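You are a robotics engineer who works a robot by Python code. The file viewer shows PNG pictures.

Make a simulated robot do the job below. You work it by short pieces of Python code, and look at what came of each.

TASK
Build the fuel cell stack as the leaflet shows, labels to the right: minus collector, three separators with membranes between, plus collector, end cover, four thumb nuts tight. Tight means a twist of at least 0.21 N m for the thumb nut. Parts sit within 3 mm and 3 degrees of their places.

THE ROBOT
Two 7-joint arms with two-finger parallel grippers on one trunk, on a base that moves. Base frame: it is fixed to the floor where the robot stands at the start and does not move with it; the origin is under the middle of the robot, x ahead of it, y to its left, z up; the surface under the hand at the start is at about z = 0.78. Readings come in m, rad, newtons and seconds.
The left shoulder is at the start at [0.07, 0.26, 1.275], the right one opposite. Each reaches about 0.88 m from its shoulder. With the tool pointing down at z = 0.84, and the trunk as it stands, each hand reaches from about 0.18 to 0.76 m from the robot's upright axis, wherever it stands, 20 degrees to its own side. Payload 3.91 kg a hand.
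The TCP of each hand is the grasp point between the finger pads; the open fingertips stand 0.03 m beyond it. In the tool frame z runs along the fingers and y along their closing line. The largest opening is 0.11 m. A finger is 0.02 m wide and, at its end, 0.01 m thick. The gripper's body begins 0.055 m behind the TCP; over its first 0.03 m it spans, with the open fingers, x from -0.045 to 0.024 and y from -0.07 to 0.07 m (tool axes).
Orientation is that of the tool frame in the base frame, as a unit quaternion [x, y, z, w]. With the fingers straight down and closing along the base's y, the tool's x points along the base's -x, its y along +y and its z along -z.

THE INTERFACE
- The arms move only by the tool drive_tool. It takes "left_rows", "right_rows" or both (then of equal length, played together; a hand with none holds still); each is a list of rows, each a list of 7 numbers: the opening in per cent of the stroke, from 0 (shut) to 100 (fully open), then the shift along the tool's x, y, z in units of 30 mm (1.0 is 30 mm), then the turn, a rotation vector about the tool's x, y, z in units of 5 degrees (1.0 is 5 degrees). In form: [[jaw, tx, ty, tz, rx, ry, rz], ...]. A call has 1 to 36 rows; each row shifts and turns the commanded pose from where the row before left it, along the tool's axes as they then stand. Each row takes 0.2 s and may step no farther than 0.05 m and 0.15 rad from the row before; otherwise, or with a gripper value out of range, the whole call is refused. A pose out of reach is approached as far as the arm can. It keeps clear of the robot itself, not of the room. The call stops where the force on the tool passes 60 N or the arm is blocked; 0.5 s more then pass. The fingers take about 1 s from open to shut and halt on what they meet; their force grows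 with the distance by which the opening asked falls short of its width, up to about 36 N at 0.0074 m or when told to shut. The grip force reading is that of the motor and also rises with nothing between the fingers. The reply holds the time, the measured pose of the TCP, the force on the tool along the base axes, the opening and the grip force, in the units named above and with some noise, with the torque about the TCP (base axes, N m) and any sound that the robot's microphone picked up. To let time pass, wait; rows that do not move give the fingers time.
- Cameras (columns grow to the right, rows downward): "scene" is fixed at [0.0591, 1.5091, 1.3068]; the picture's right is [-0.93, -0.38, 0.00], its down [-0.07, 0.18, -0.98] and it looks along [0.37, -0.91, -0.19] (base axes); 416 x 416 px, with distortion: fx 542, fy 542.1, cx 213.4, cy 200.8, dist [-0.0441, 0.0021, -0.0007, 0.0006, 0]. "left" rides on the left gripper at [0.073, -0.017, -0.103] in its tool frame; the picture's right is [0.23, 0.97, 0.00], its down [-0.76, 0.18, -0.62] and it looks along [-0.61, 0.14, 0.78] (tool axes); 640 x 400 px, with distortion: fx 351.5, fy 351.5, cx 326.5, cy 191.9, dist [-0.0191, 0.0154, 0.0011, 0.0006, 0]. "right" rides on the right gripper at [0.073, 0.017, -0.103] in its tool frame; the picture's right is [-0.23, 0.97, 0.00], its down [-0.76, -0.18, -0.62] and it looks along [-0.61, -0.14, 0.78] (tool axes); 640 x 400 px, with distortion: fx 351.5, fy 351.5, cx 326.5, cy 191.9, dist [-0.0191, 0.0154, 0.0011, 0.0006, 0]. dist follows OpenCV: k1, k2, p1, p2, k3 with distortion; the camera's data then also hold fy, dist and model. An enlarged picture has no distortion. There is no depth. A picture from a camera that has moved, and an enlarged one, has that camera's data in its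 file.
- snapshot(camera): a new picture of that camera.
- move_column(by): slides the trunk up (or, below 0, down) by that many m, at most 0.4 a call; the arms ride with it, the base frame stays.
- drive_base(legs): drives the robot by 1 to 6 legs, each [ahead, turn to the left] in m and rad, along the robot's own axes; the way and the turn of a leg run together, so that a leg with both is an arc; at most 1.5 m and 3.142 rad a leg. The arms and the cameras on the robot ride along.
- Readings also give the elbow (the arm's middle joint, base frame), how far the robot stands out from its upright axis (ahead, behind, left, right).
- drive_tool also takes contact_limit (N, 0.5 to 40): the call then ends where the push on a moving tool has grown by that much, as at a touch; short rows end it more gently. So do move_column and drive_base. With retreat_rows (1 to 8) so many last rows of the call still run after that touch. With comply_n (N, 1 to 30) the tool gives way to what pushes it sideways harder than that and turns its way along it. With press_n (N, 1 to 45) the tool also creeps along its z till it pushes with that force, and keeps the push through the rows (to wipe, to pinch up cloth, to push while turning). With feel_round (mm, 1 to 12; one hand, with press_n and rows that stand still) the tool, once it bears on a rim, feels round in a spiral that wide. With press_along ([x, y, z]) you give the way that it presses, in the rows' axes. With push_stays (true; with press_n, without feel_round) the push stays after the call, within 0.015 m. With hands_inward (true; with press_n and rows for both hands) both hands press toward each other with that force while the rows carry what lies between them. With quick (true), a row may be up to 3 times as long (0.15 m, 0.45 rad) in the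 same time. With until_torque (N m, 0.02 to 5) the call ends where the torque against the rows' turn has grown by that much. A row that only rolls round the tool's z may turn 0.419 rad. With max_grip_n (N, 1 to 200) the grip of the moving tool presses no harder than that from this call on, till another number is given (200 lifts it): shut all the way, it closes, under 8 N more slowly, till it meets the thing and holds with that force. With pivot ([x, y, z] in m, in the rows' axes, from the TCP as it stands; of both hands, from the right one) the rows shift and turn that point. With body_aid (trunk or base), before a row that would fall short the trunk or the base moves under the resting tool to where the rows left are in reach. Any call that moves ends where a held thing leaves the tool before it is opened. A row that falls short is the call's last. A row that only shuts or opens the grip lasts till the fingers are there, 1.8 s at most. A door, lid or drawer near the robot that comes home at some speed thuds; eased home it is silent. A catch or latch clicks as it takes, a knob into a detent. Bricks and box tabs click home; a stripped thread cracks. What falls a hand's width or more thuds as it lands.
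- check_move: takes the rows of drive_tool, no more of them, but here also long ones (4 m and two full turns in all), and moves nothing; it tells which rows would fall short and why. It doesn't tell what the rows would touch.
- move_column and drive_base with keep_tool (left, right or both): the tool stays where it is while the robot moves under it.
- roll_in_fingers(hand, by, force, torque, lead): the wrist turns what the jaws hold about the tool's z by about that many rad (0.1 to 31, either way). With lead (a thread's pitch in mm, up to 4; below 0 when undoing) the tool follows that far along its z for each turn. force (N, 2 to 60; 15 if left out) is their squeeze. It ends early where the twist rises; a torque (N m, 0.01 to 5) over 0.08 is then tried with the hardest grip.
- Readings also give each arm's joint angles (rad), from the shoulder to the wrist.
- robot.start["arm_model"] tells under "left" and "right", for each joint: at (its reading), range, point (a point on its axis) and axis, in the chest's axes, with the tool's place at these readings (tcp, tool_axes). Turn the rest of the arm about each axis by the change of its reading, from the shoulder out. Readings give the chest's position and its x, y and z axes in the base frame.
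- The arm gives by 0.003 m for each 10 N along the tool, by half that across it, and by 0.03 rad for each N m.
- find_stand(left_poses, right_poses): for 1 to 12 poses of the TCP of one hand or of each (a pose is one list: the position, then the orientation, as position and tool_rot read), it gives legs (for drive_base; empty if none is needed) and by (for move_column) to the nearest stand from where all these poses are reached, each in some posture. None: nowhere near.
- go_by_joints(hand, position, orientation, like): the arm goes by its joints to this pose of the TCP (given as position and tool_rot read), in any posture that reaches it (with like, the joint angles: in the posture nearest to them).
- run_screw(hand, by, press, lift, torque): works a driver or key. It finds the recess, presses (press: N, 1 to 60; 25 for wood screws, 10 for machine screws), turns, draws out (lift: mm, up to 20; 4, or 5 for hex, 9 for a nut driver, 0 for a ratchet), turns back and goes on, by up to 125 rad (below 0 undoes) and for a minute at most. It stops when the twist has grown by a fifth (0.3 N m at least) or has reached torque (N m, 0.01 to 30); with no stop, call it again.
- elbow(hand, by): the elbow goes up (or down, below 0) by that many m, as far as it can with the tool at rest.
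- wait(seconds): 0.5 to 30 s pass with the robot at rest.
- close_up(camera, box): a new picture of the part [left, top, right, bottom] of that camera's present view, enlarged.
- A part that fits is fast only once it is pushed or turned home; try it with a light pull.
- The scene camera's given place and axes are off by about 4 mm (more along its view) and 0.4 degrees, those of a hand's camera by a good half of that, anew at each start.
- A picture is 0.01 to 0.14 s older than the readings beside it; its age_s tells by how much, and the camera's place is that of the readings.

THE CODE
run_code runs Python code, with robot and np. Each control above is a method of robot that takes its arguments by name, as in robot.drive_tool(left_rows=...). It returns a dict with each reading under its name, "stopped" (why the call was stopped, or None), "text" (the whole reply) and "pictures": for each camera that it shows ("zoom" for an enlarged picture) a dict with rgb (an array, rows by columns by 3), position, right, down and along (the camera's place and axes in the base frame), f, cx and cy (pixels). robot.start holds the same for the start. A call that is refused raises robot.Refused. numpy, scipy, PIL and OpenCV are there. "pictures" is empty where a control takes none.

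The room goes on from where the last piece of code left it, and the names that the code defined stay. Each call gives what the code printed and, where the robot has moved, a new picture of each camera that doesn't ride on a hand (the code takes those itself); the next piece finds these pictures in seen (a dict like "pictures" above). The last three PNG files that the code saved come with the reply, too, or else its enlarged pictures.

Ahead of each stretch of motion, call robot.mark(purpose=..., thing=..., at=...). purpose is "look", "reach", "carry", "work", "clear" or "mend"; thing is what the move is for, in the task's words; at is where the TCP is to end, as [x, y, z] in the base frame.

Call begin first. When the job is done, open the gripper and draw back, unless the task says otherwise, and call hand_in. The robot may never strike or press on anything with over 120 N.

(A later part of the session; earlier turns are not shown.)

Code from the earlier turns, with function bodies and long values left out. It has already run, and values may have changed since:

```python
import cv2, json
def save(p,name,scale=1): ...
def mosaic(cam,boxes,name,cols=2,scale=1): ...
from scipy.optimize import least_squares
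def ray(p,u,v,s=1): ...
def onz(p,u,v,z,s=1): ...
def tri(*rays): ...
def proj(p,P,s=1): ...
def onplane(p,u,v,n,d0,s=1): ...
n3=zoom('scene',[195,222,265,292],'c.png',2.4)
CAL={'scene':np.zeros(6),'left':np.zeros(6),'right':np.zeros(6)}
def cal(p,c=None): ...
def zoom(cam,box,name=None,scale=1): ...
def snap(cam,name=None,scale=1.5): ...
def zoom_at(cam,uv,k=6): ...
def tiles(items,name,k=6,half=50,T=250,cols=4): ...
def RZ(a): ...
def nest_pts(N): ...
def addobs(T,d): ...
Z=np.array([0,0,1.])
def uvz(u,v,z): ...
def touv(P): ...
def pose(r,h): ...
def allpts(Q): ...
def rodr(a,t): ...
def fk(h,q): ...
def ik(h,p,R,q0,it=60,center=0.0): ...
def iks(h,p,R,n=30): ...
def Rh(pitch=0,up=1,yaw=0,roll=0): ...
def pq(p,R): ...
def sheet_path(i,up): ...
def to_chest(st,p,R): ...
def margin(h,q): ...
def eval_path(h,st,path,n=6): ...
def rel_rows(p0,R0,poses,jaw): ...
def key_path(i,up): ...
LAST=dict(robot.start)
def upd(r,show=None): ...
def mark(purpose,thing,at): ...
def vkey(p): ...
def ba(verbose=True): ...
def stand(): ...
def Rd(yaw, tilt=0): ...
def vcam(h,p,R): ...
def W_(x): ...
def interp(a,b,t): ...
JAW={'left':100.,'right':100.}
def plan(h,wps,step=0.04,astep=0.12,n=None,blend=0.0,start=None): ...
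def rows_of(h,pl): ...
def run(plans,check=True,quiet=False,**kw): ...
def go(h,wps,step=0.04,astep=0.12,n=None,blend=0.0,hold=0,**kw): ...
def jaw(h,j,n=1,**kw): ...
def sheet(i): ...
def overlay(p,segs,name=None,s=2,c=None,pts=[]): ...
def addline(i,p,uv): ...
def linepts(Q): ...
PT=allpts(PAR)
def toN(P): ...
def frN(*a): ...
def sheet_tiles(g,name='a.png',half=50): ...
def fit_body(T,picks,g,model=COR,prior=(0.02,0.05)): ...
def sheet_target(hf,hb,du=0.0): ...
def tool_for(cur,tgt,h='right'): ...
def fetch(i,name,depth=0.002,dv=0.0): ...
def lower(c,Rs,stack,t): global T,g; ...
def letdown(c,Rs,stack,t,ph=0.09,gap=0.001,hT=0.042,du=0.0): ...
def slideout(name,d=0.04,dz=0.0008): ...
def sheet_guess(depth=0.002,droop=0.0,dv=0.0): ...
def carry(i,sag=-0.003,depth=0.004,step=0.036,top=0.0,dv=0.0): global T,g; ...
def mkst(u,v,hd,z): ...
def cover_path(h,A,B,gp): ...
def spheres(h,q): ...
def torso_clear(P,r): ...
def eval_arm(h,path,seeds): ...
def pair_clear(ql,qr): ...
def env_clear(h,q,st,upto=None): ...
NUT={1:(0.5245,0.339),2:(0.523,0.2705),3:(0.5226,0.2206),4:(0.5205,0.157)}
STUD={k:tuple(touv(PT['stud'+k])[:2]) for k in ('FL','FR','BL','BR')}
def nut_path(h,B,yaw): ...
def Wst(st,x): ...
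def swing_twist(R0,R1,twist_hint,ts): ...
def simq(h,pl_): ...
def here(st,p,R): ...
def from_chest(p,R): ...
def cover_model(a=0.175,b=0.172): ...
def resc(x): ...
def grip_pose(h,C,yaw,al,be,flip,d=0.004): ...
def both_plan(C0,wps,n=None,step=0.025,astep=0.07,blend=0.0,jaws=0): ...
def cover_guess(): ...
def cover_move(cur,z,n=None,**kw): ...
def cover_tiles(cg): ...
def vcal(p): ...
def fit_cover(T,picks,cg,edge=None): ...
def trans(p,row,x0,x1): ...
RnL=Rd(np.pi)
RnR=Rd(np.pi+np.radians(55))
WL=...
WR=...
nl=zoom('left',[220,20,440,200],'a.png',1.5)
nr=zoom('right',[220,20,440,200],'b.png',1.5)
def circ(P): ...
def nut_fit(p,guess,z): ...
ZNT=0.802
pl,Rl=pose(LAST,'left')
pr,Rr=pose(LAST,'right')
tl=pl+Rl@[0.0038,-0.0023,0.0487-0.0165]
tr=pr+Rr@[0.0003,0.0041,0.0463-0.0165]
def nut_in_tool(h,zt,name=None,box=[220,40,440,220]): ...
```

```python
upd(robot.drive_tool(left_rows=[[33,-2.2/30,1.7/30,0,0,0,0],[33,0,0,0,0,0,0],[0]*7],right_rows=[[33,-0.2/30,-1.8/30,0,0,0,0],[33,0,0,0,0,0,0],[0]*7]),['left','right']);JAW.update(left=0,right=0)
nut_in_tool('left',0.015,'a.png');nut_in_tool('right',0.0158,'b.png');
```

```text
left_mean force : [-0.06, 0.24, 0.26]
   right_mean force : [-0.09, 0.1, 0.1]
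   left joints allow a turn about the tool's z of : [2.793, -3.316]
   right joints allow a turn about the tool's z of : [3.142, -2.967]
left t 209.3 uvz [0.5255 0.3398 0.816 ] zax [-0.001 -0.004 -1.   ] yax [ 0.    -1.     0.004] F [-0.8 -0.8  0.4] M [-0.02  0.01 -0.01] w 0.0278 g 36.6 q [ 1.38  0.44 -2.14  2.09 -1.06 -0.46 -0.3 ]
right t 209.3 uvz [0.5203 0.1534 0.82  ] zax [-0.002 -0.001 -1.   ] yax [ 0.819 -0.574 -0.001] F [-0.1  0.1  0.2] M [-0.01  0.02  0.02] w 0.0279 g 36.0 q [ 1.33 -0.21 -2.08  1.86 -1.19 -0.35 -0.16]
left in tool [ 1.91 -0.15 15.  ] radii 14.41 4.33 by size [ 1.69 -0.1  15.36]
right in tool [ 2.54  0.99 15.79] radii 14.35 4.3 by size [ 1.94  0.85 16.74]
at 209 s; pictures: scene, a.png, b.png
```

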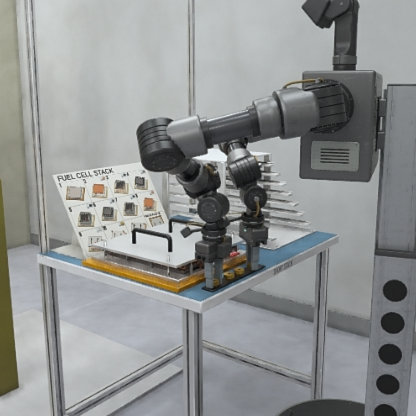

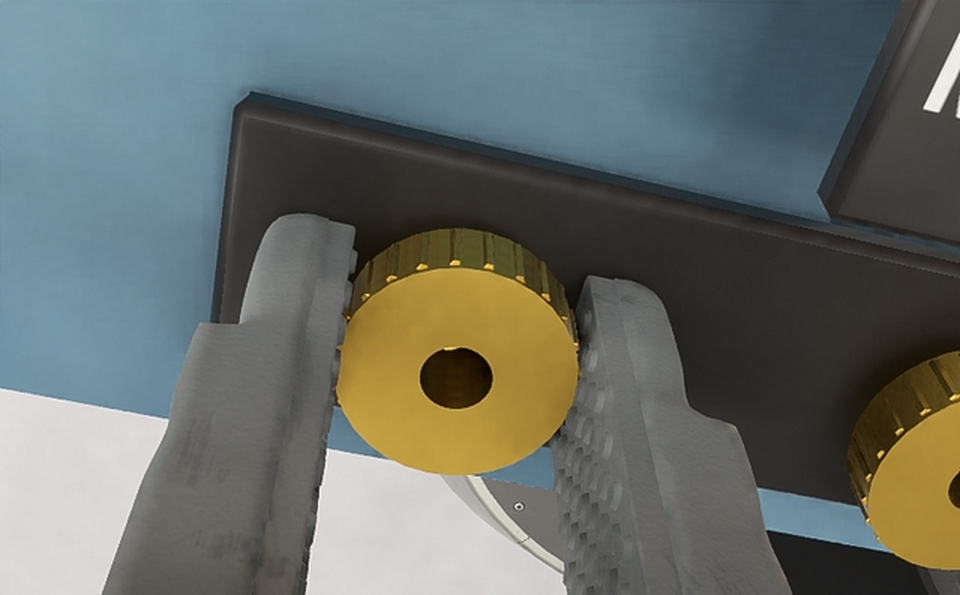

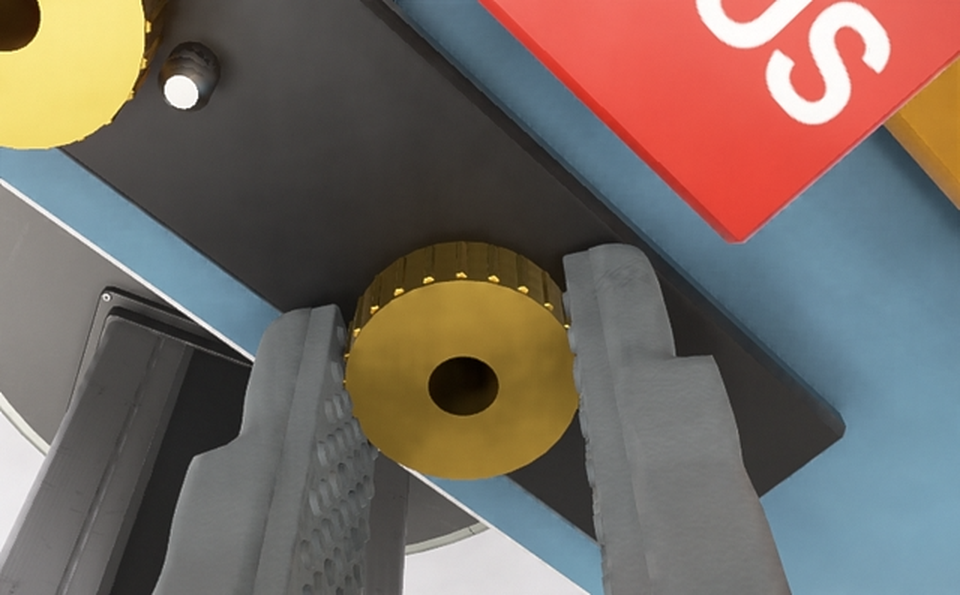

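```python
pl,Rl=pose(LAST,'left');pr,Rr=pose(LAST,'right')
def wound(h,pts,R0,tw,n,lead=2):
    P=plan(h,[(p,R0) for p in pts],n=n,blend=0.025)
    w=np.clip((np.arange(1,n+1)-lead)/(n-lead),0,1)
    return [(p,R0@RZ(tw*t),JAW[h]) for (p,_,_),t in zip(P,w)]
PL={'left':wound('left',[pl+Z*0.085,uvz(*STUD['FL'],0.9205)],RnL,-2.9,22),'right':wound('right',[pr+Z*0.075,uvz(0.62,0.075,0.93),uvz(*STUD['BR'],0.9205)],RnR,-1.4,22,5)}
QL=simq('left',PL['left']);QR=simq('right',PL['right']);print(min(pair_clear(a,b) for a,b in zip(QL,QR)),min(env_clear('right',b,stand()) for b in QR),QL[-1],QR[-1])
mark('carry','thumb nuts',uvz(*STUD['BR'],0.895))
run({h:PL[h]+[PL[h][-1]]*2 for h in PL})
hl=nut_in_tool('left',0.0153,'a.png',[220,10,440,200]);hr=nut_in_tool('right',0.0165,'b.png',[220,10,440,200]);zoom('scene',[140,215,210,285],'c.png',2.4);
```

```text
0.059638466895318314 0.027657617612090978 [ 1.5699  0.5065 -1.9086  1.846  -1.2449 -0.0908  2.3502] [ 1.6602  0.1168 -2.2654  1.0739 -0.9859  0.3879 -2.5839]
   left_mean force : [-0.22, 0.07, -0.86]
   right_mean force : [0.11, -0.1, -0.85]
   left joints allow a turn about the tool's z of : [5.411, -0.698]
   right joints allow a turn about the tool's z of : [5.934, -0.524]
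left t 214.2 uvz [0.6456 0.3924 0.9221] zax [ 0.  0. -1.] yax [0.238 0.971 0.   ] F [-0.6  0.6 -1. ] M [ 0.01 -0.02  0.05] w 0.0278 g 36.5 q [ 1.58  0.5  -1.92  1.85 -1.23 -0.09  2.36]
right t 214.2 uvz [0.9051 0.0805 0.922 ] zax [ 0.001  0.004 -1.   ] yax [0.703 0.712 0.003] F [ 0.4 -0.4 -1.2] M [ 0.02 -0.01 -0.01] w 0.0279 g 36.0 q [ 1.68  0.1  -2.32  1.09 -0.93  0.42 -2.54]
left in tool [ 1.76 -2.24 15.3 ] radii 13.3 4.23 by size [-3.49 -1.08 23.71]
right in tool [ 1.28  1.25 16.51] radii 14.32 4.26 by size [ 0.38  1.04 17.95]
at 214 s; pictures: scene, a.png, b.png, c.png
```

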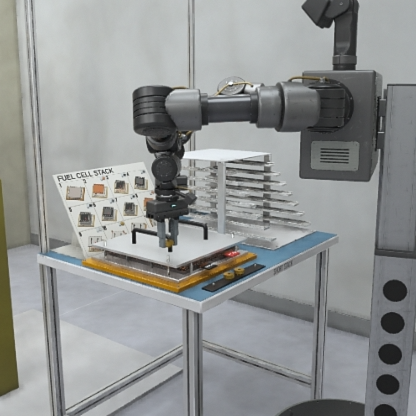

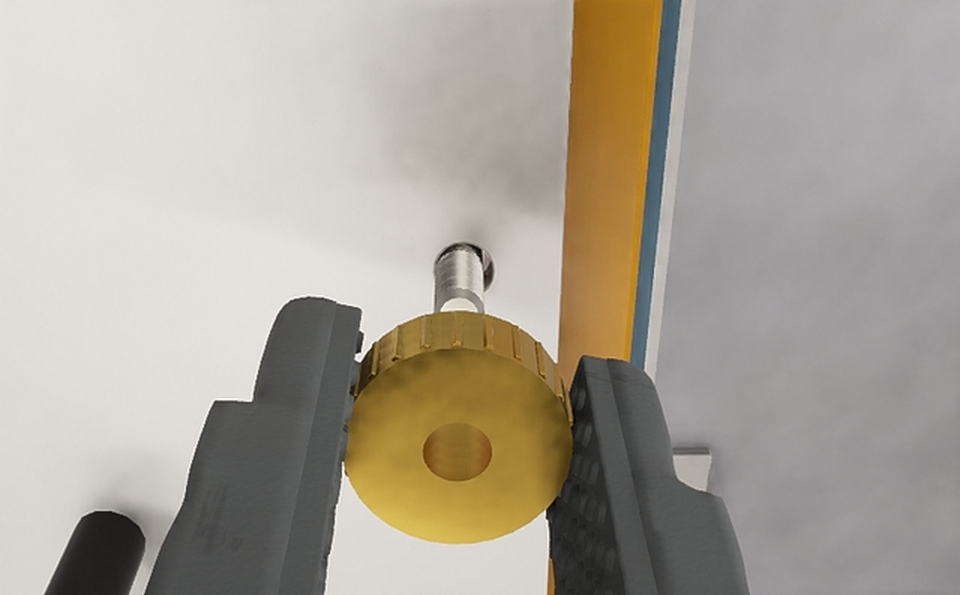

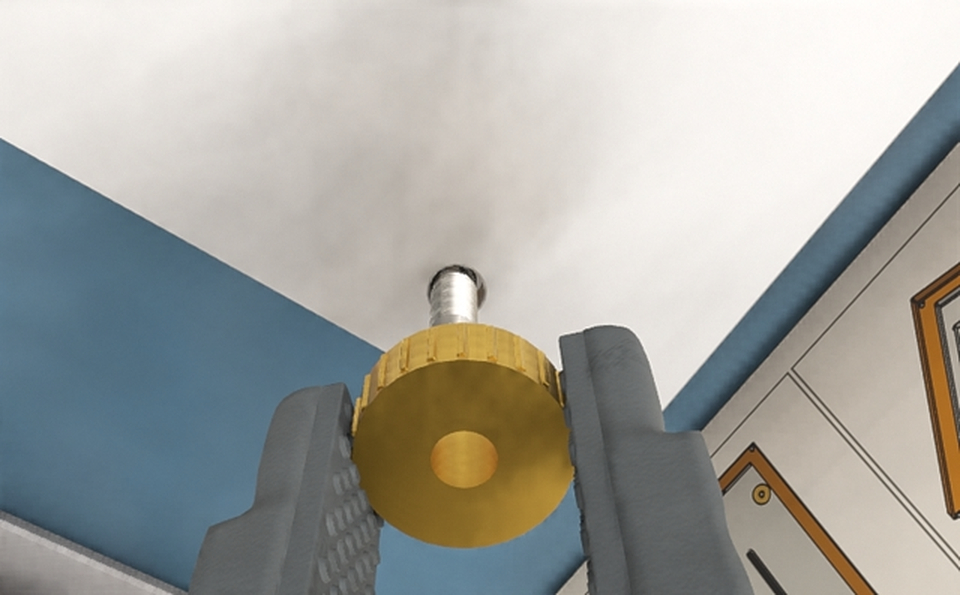

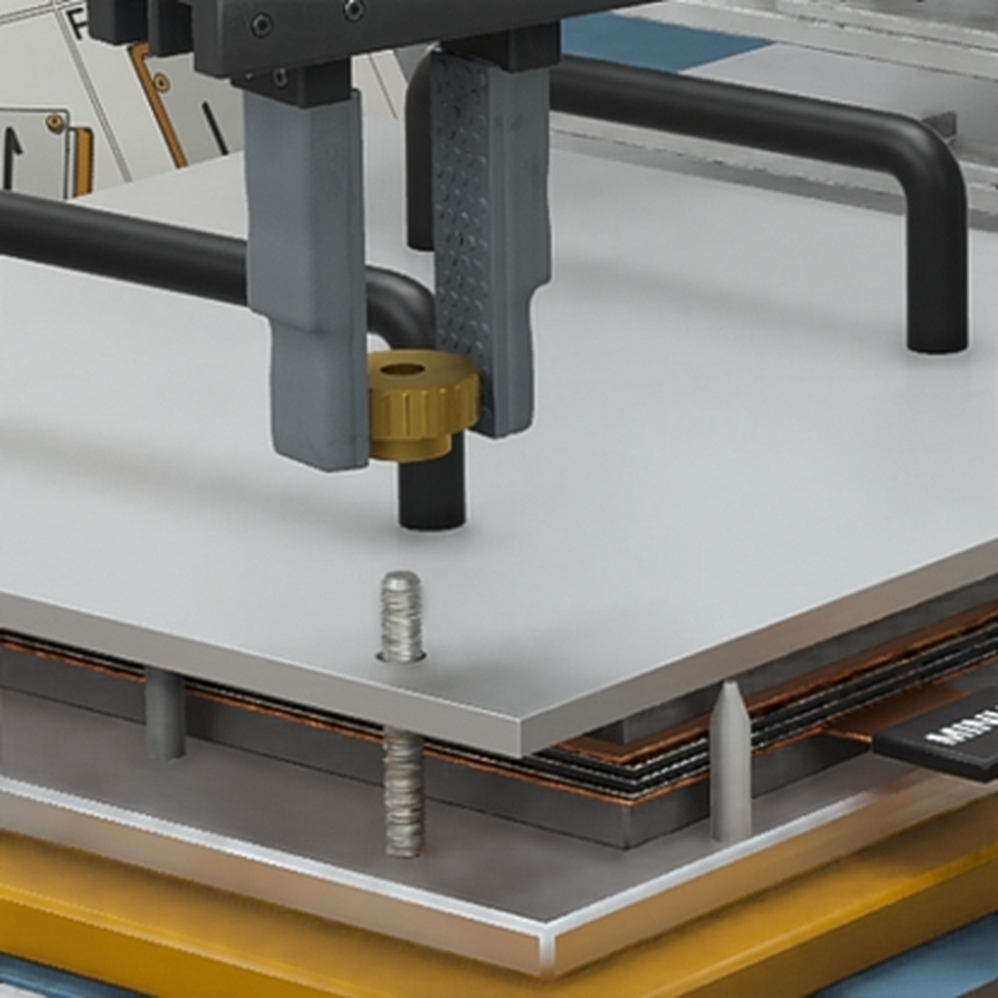

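```python
def nut_over(h,stud,hp,nuv,sedge=None,sp=None,suv=None,zt=0.0155,hs=1.5,ss=2.4,sside=None):
    pt,R=pose(LAST,h);S=PT['stud'+stud]
    def res(x):
        N=x[:3];q=cal(hp,CAL[h]+x[3:9]);r=[]
        e=lambda q,P,uv,s:list((proj(q,P,s)[0]-uv)/q['f']/s*((P-q['position'])@q['along']))
        r+=[a/0.00015 for a in e(q,N,nuv,hs)]
        d=(q['position']-S)*[1,1,0];d/=np.linalg.norm(d)
        if sedge: r+=[a/0.0002 for a in e(q,S+d*0.003,sedge,hs)]
        if sside: r+=[e(q,S-Z*0.006,sside,hs)[0]/0.0002]
        if suv: r+=[a/0.0002 for a in e(cal(sp),N,suv,ss)]
        r.append((R[:,2]@(N-pt-(q['position']-cal(hp)['position']))-zt)/0.0006)
        return np.r_[r,x[3:6]/0.0012,x[6:9]/0.002]
    s=least_squares(res,np.r_[pt+R[:,2]*zt,np.zeros(6)],x_scale=0.001);N=s.x[:3]
    print('nut - stud (u,v,z) mm',(touv(N-S)*1000).round(2),'sd',(np.sqrt(np.diag(np.linalg.inv(s.jac.T@s.jac)))[:3]*1000).round(2),'res',s.fun.round(1));return N-S
sp=zoom('scene',[140,215,210,285])
d=nut_over('left','FL',hl[0],(457,452),(459,297),sp,(402.5,369),0.0153)
pl,Rl=pose(LAST,'left');R0L=PL['left'][-1][1]
t1=pl-d+Z*0.0205
go('left',[(t1,R0L)],step=0.008,hold=3)
sp=zoom('scene',[150,235,190,275],'c.png',2.4);hp=zoom('left',[220,10,440,200],'a.png',1.5)
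```

```text
nut - stud (u,v,z) mm [-1.24 -0.15 41.66] sd [0.22 0.28 0.23] res [ 0.1  0.1 -0.1  0.1  0.2 -0.2  0.7  0.4  0.6  1.3 -0.4  0.1 -0. ]
   left_mean force : [-0.04, -0.37, -0.55]
   right_mean force : [-0.19, -0.14, -0.41]
   left joints allow a turn about the tool's z of : [5.411, -0.698]
left t 215.9 uvz [0.647  0.391  0.9002] zax [-0.002 -0.    -1.   ] yax [ 0.24   0.971 -0.   ] F [0.5 0.1 0. ] M [-0.03 -0.02 -0.03] w 0.0278 g 36.5 q [ 1.54  0.49 -1.93  1.81 -1.21 -0.12  2.33]
at 216 s; pictures: scene, c.png, a.png
```

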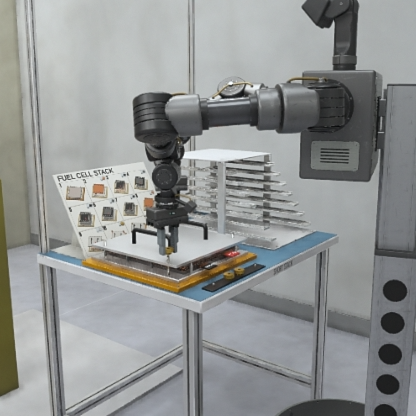

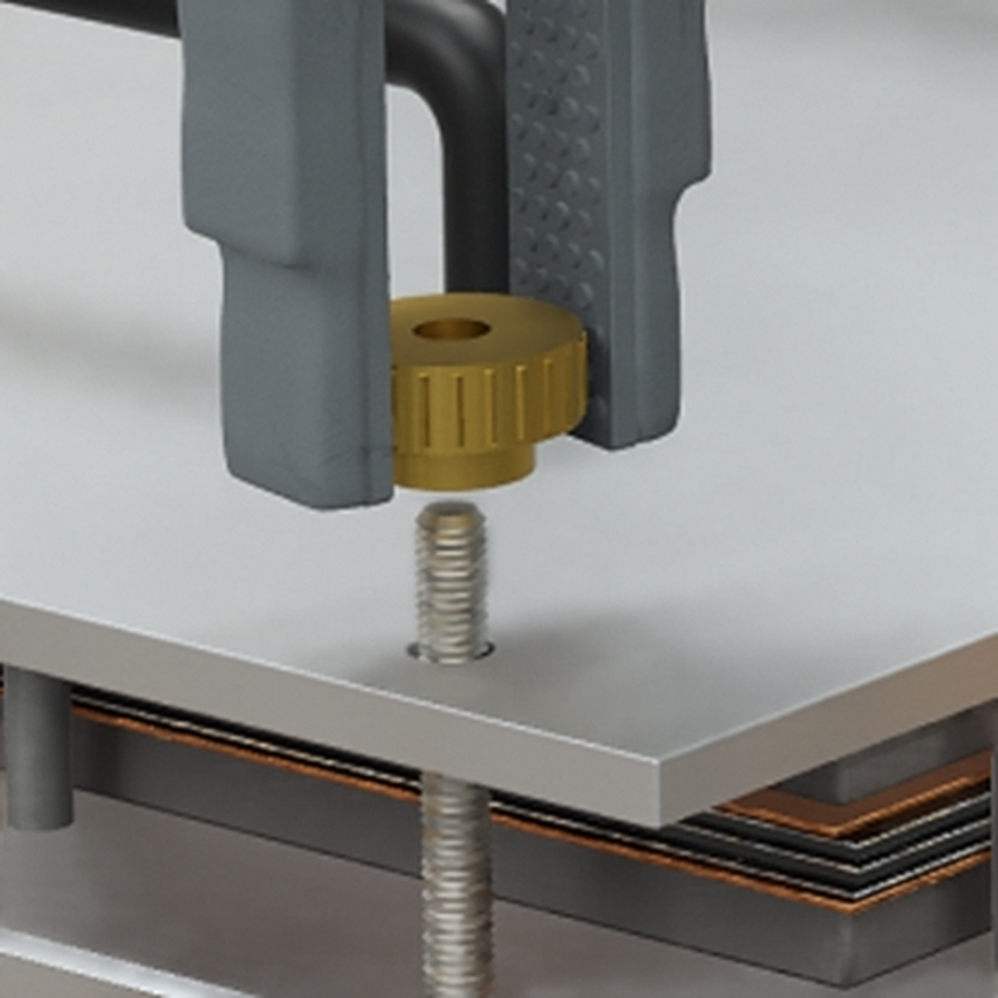

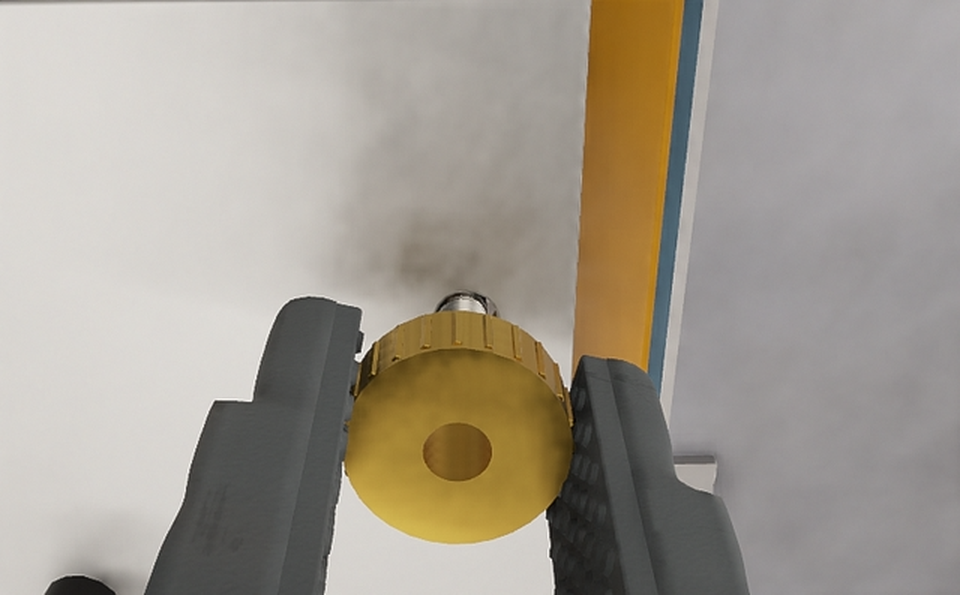

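```python
import inspect
a=zoom('scene',[150,235,190,275],'a.png',2.4)
b=zoom('left',[220,10,440,200],'b.png',1.5)
c=snap('scene','c.png',2)
print(touv(pose(LAST,'left')[0]), touv(PT['studFL']))
```

```text
[0.647  0.391  0.9002] [0.6455 0.3915 0.864 ]
at 216 s; pictures: a.png, b.png, c.png
```

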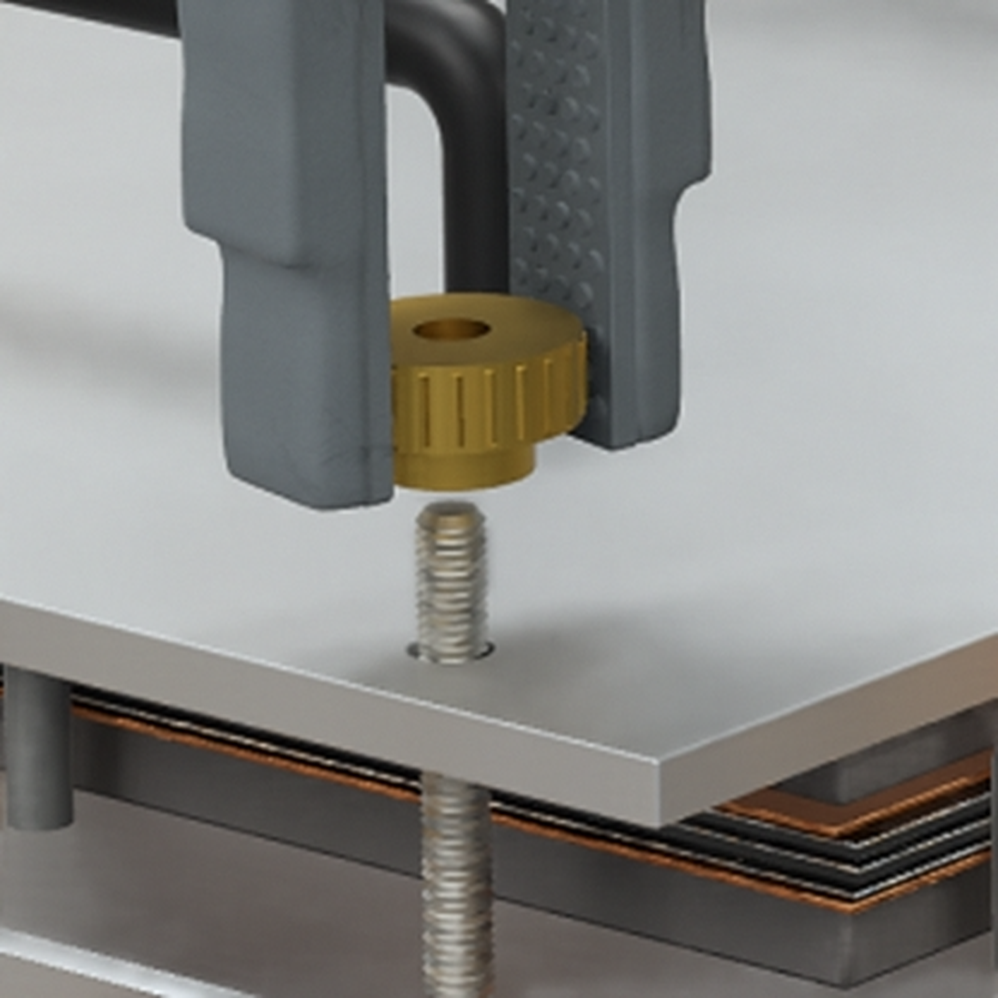

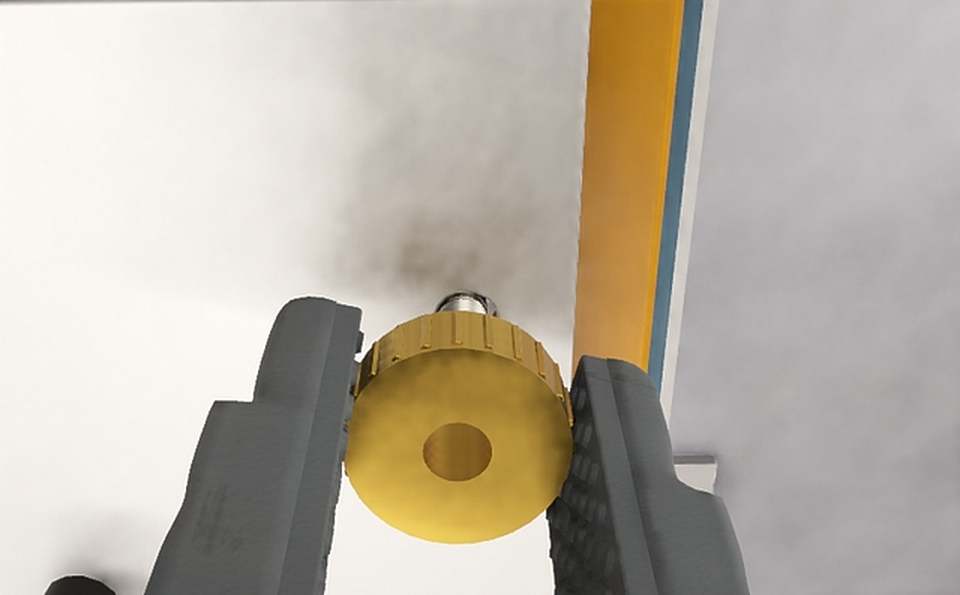

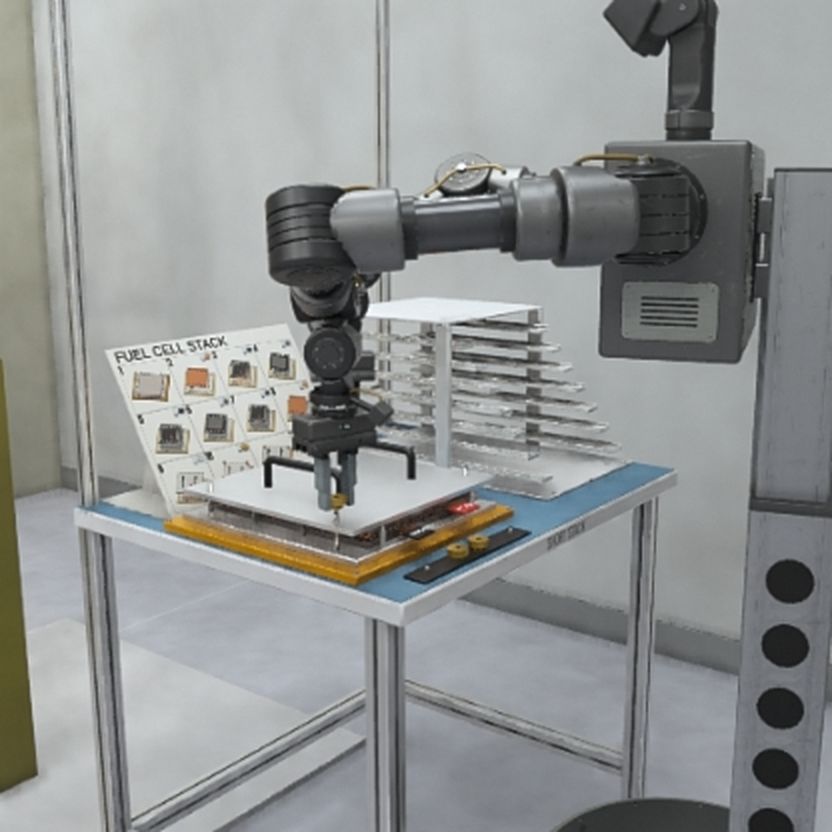

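```python
a=zoom('scene',[45,160,155,270],'a.png',2.4)
b=zoom('scene',[70,210,140,280],'b.png',2.4)
import glob,os
print(sorted(glob.glob('*.png')))
```

```text
['a.png', 'b.png', 'c.png', 'l0.png', 'r0.png', 'z0.png']
at 216 s; pictures: a.png, b.png
```

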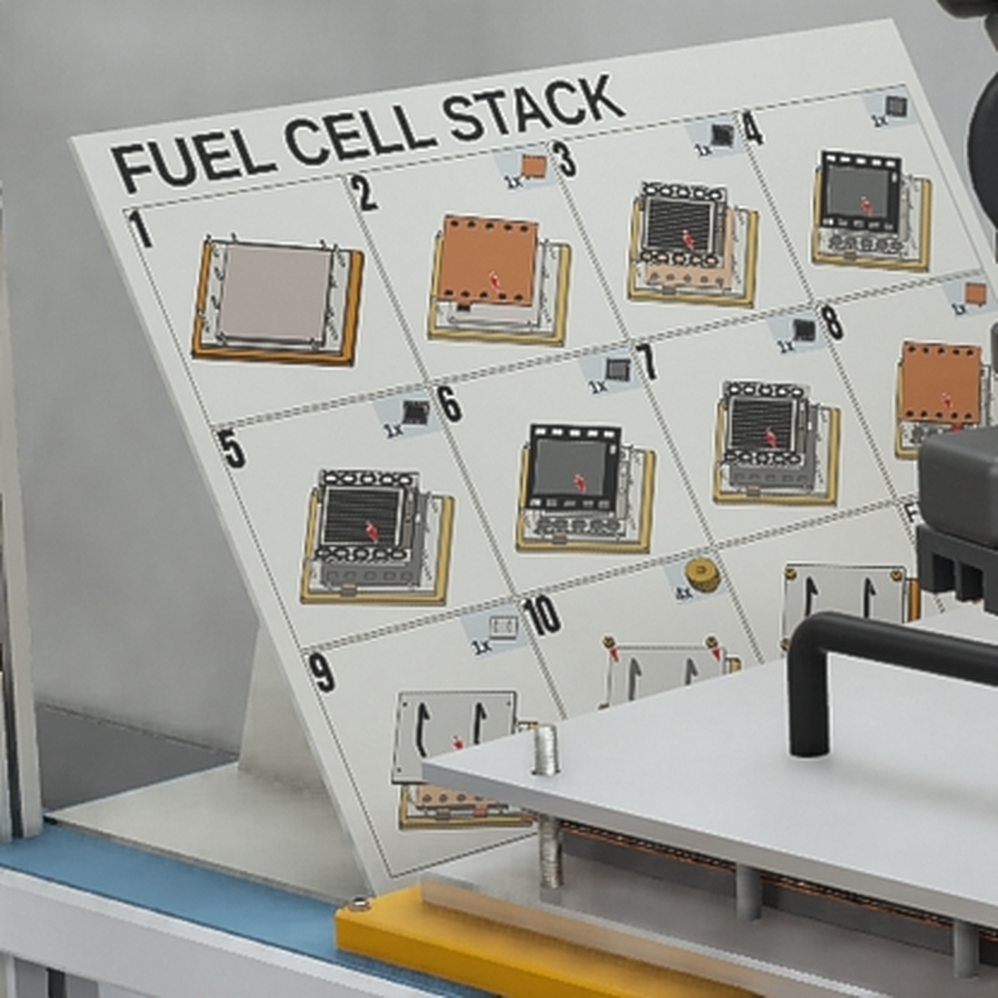

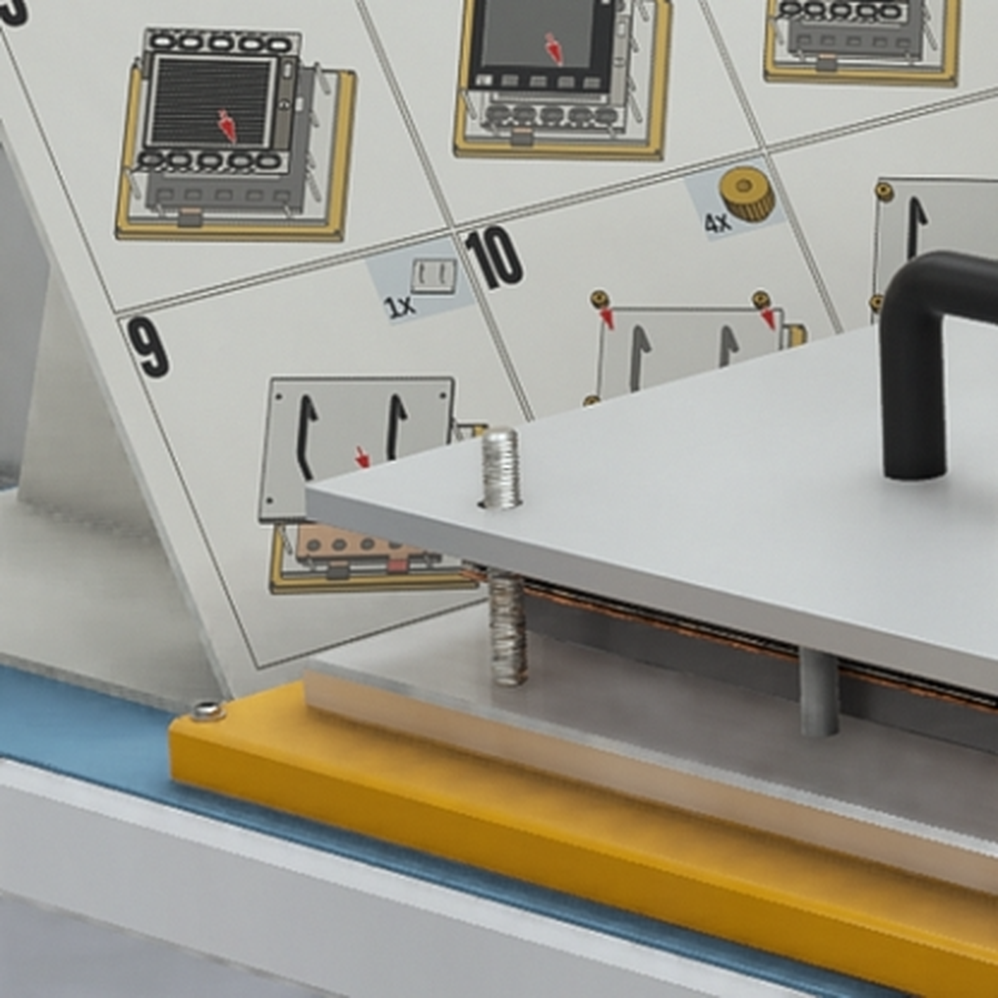

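```python
p,R=pose(LAST,'left')
mark('carry','thumb nut',p-Z*0.006)
r=upd(robot.drive_tool(left_rows=[[0,0,0,0,0,0,0]]*5,press_n=4),['left'])
print(r['text'])
a=zoom('scene',[150,235,190,275],'a.png',2.4)
b=zoom('left',[220,10,440,200],'b.png',1.5)
```

```text
left_mean force : [0.36, 0.02, -0.52]
   right_mean force : [0.09, 0.0, -0.43]
   left joints allow a turn about the tool's z of : [5.411, -0.698]
left t 217.3 uvz [0.6482 0.39   0.894 ] zax [-0.002 -0.    -1.   ] yax [ 0.24   0.971 -0.   ] F [-0.9  0.5 -0.4] M [-0.01  0.03  0.02] w 0.0278 g 35.6 q [ 1.52  0.49 -1.94  1.8  -1.2  -0.13  2.32]
time: 217.3
left_position: [0.7256, 0.214, 0.894]
left_tool_rot: [0.246, 0.969, 0.0, -0.001]
left_contact_force: [-0.7, 0.7, -0.4]
left_mean force: [0.36, 0.02, -0.52]
left_moment: [0.0, 0.03, 0.02]
left_width: 0.0278
left_grasp_force: 35.6
left_joint angles: [1.524, 0.492, -1.937, 1.801, -1.201, -0.127, 2.318]
left_elbow: [0.6455, 0.4158, 1.2491]
right_position: [0.8967, -0.1502, 0.9216]
right_tool_rot: [0.495, 0.869, 0.002, 0.0]
right_contact_force: [-0.4, -0.5, -0.3]
right_mean force: [0.09, 0.0, -0.43]
right_moment: [-0.03, -0.04, 0.02]
right_width: 0.0279
right_grasp_force: 36.0
right_joint angles: [1.681, 0.103, -2.321, 1.089, -0.93, 0.417, -2.545]
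right_elbow: [0.7102, -0.2704, 1.2942]
left joints allow a turn about the tool's z of: [5.411, -0.698]
trunk travel left (down, up): [-0.785, 0.155]
robot x, y, heading: [0.2512, -0.0154, 0.05]
stands out: [0.7, 0.284, 0.487, 0.359]
chest position: [0.2494, -0.0166, 1.2754]
chest axes: [[0.9988, 0.0488, -0.0004], [-0.0488, 0.9988, -0.0001], [0.0004, 0.0001, 1.0]]
at 217 s; pictures: scene, a.png, b.png
```

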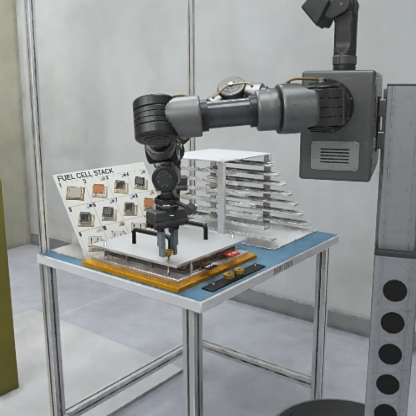

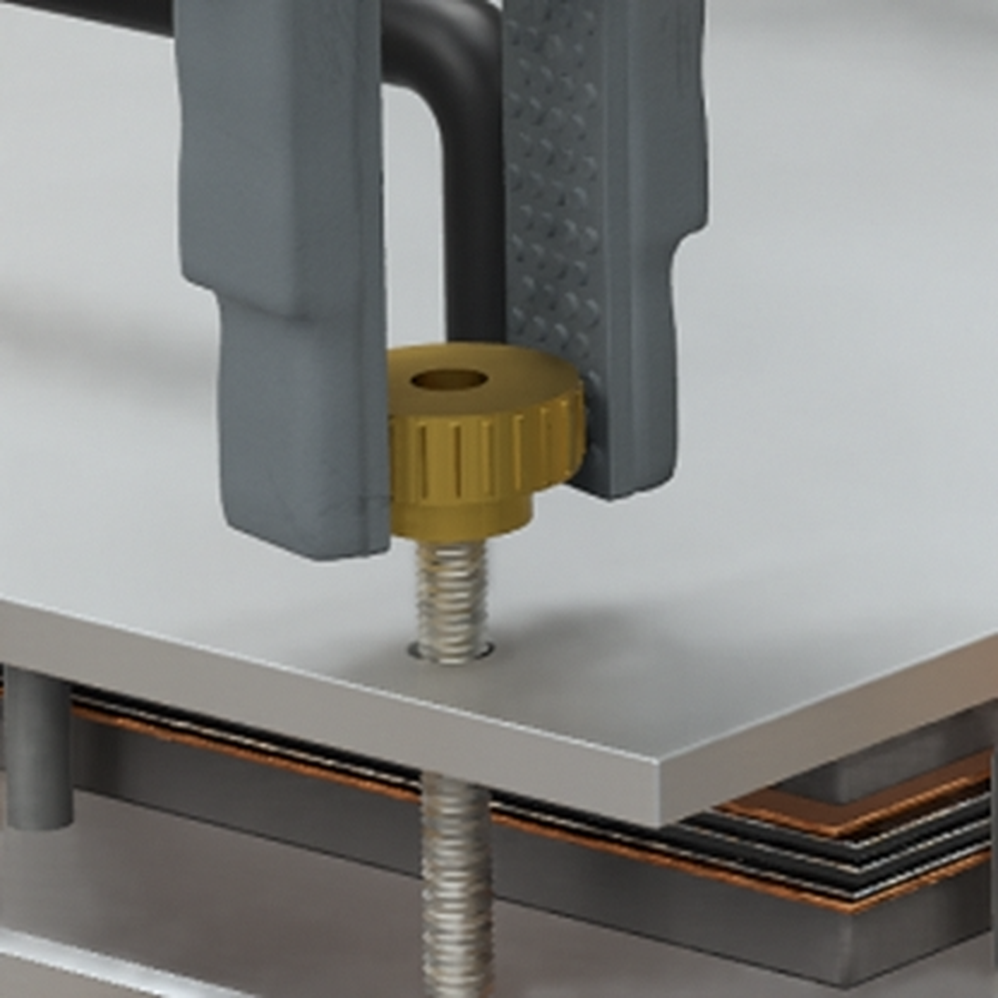

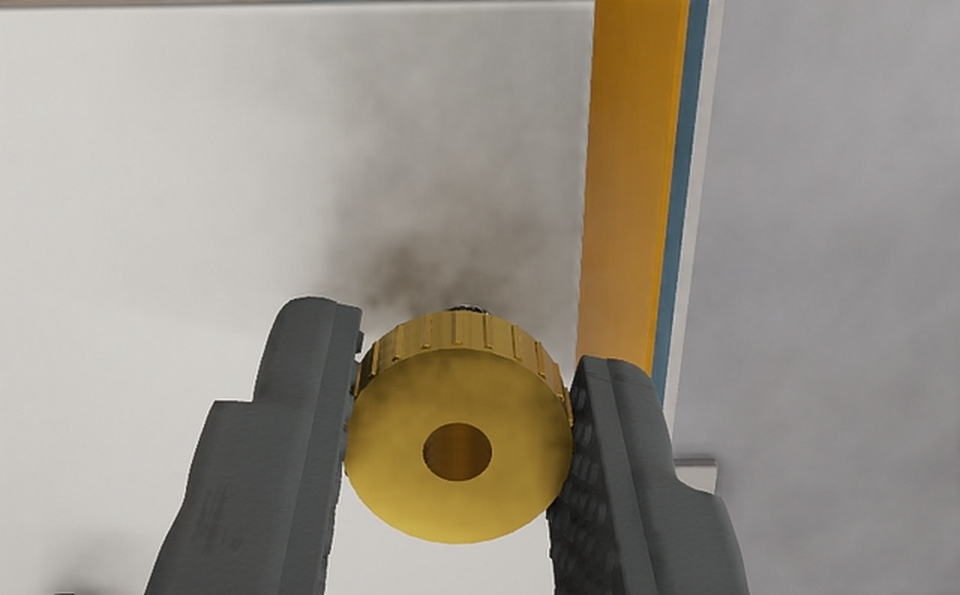

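```python
p,R=pose(LAST,'left')
mark('work','thumb nut',p-Z*0.003)
a5=np.radians(5)
rows=[[0,0,0,0,0,0,0]]*3+[[0,0,0,0,0,0,x/a5] for x in [0.1,0.2,0.3]+[0.38]*11+[0.25,0.12]]
try:
    r=upd(robot.drive_tool(left_rows=rows,press_n=4,pivot=[0.0015,0,0.025],until_torque=0.15),['left'])
    print(r['text'])
except robot.Refused as e: print('refused',e)
a=zoom('scene',[150,235,190,275],'a.png',2.4)
b=zoom('left',[220,10,440,200],'b.png',1.5)
```

```text
left joints allow a turn about the tool's z of : [0.349, -5.934]
left t 221.7 uvz [0.6466 0.3916 0.8831] zax [ 0.001 -0.002 -1.   ] yax [-0.774  0.633 -0.002] F [ 2.1 -3.6  2.7] M [-0.02 -0.03  0.02] w 0.0278 g 36.7 q [ 1.75  0.34 -2.41  1.83 -0.77 -0.01 -2.72]
time: 221.7
left_position: [0.7244, 0.216, 0.8831]
left_tool_rot: [-0.31, 0.951, -0.001, 0.0]
left_contact_force: [1.1, -4.0, 2.7]
left_moment: [-0.03, -0.02, 0.02]
left_width: 0.0278
left_grasp_force: 36.7
left_joint angles: [1.747, 0.339, -2.41, 1.826, -0.773, -0.014, -2.723]
left_elbow: [0.6626, 0.3705, 1.3157]
right_position: [0.8965, -0.1505, 0.9215]
right_tool_rot: [0.495, 0.869, 0.002, 0.0]
right_contact_force: [-0.5, 0.3, 0.5]
right_moment: [0.01, -0.02, 0.0]
right_width: 0.0279
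right_grasp_force: 36.3
right_joint angles: [1.681, 0.103, -2.321, 1.089, -0.93, 0.417, -2.543]
right_elbow: [0.7102, -0.2704, 1.2942]
left joints allow a turn about the tool's z of: [0.349, -5.934]
trunk travel left (down, up): [-0.785, 0.155]
robot x, y, heading: [0.2511, -0.0154, 0.05]
stands out: [0.7, 0.284, 0.441, 0.359]
chest position: [0.2492, -0.0172, 1.2754]
chest axes: [[0.9988, 0.0489, -0.0002], [-0.0489, 0.9988, 0.0004], [0.0002, -0.0004, 1.0]]
at 222 s; pictures: scene, a.png, b.png
```

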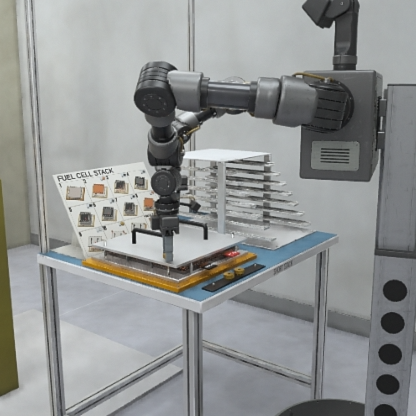

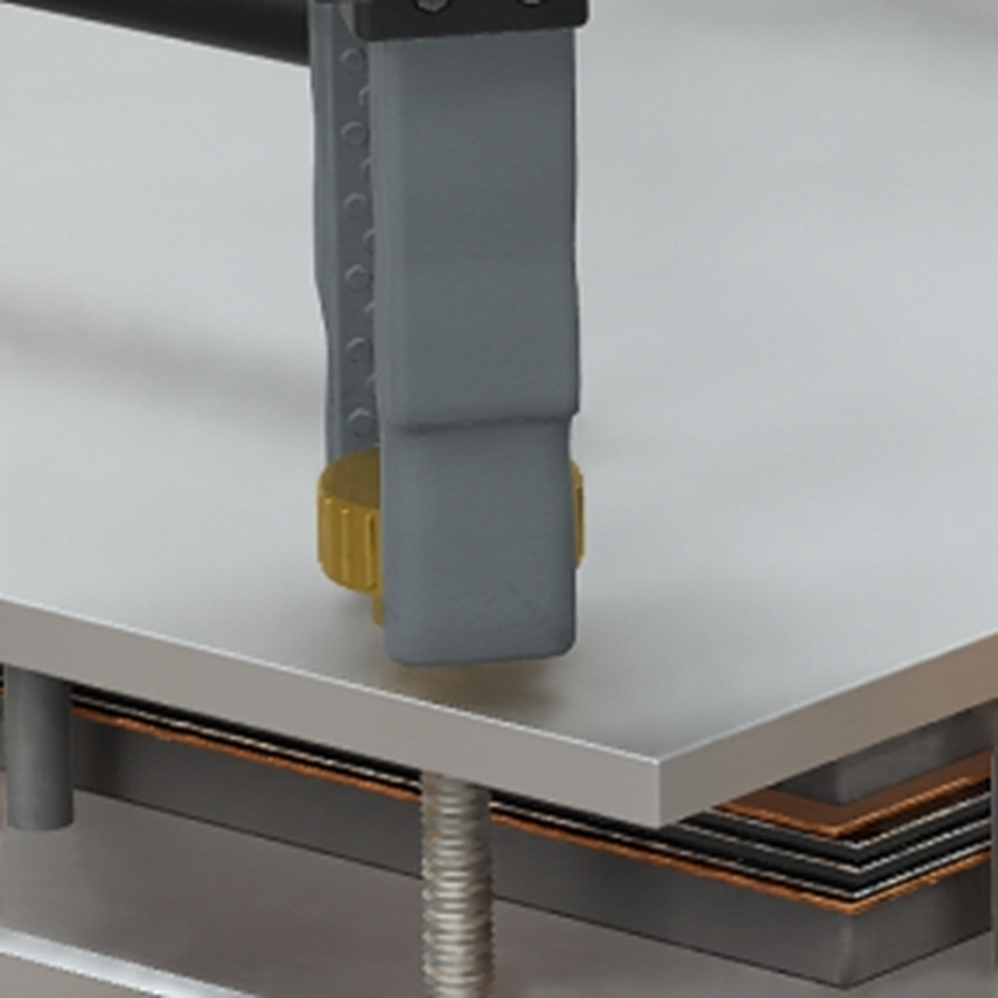

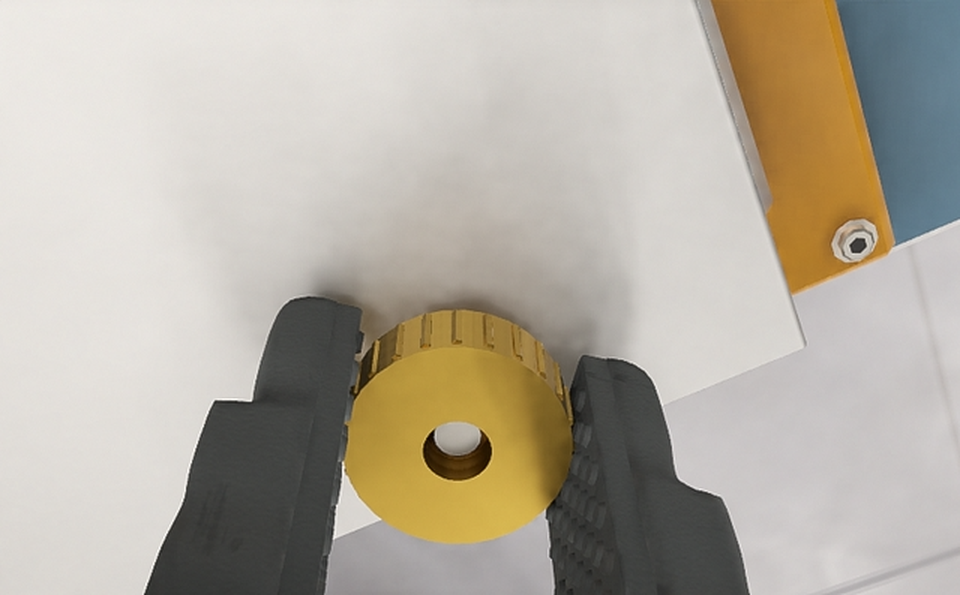

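```python
sc=snap('scene')
for k in ['FL','FR','BL','BR']: print(k,proj(cal(sc),PT['stud'+k])[0])
a=zoom('scene',[140,190,210,260],'a.png',2.4)
hp=zoom('right',[220,10,440,200],'b.png',1.5)
print(proj(cal(hp),np.array([PT['studBR'],PT['studBR']-Z*0.0164]),1.5))
c=snap('left','c.png',1.5)
```

```text
FL [168.034  255.2935]
FR [232.7433 232.4623]
BL [104.8475 240.0897]
BR [172.2457 221.0967]
[[440.9702 331.7064]
 [442.1254 288.7614]]
at 222 s; pictures: a.png, b.png, c.png
```

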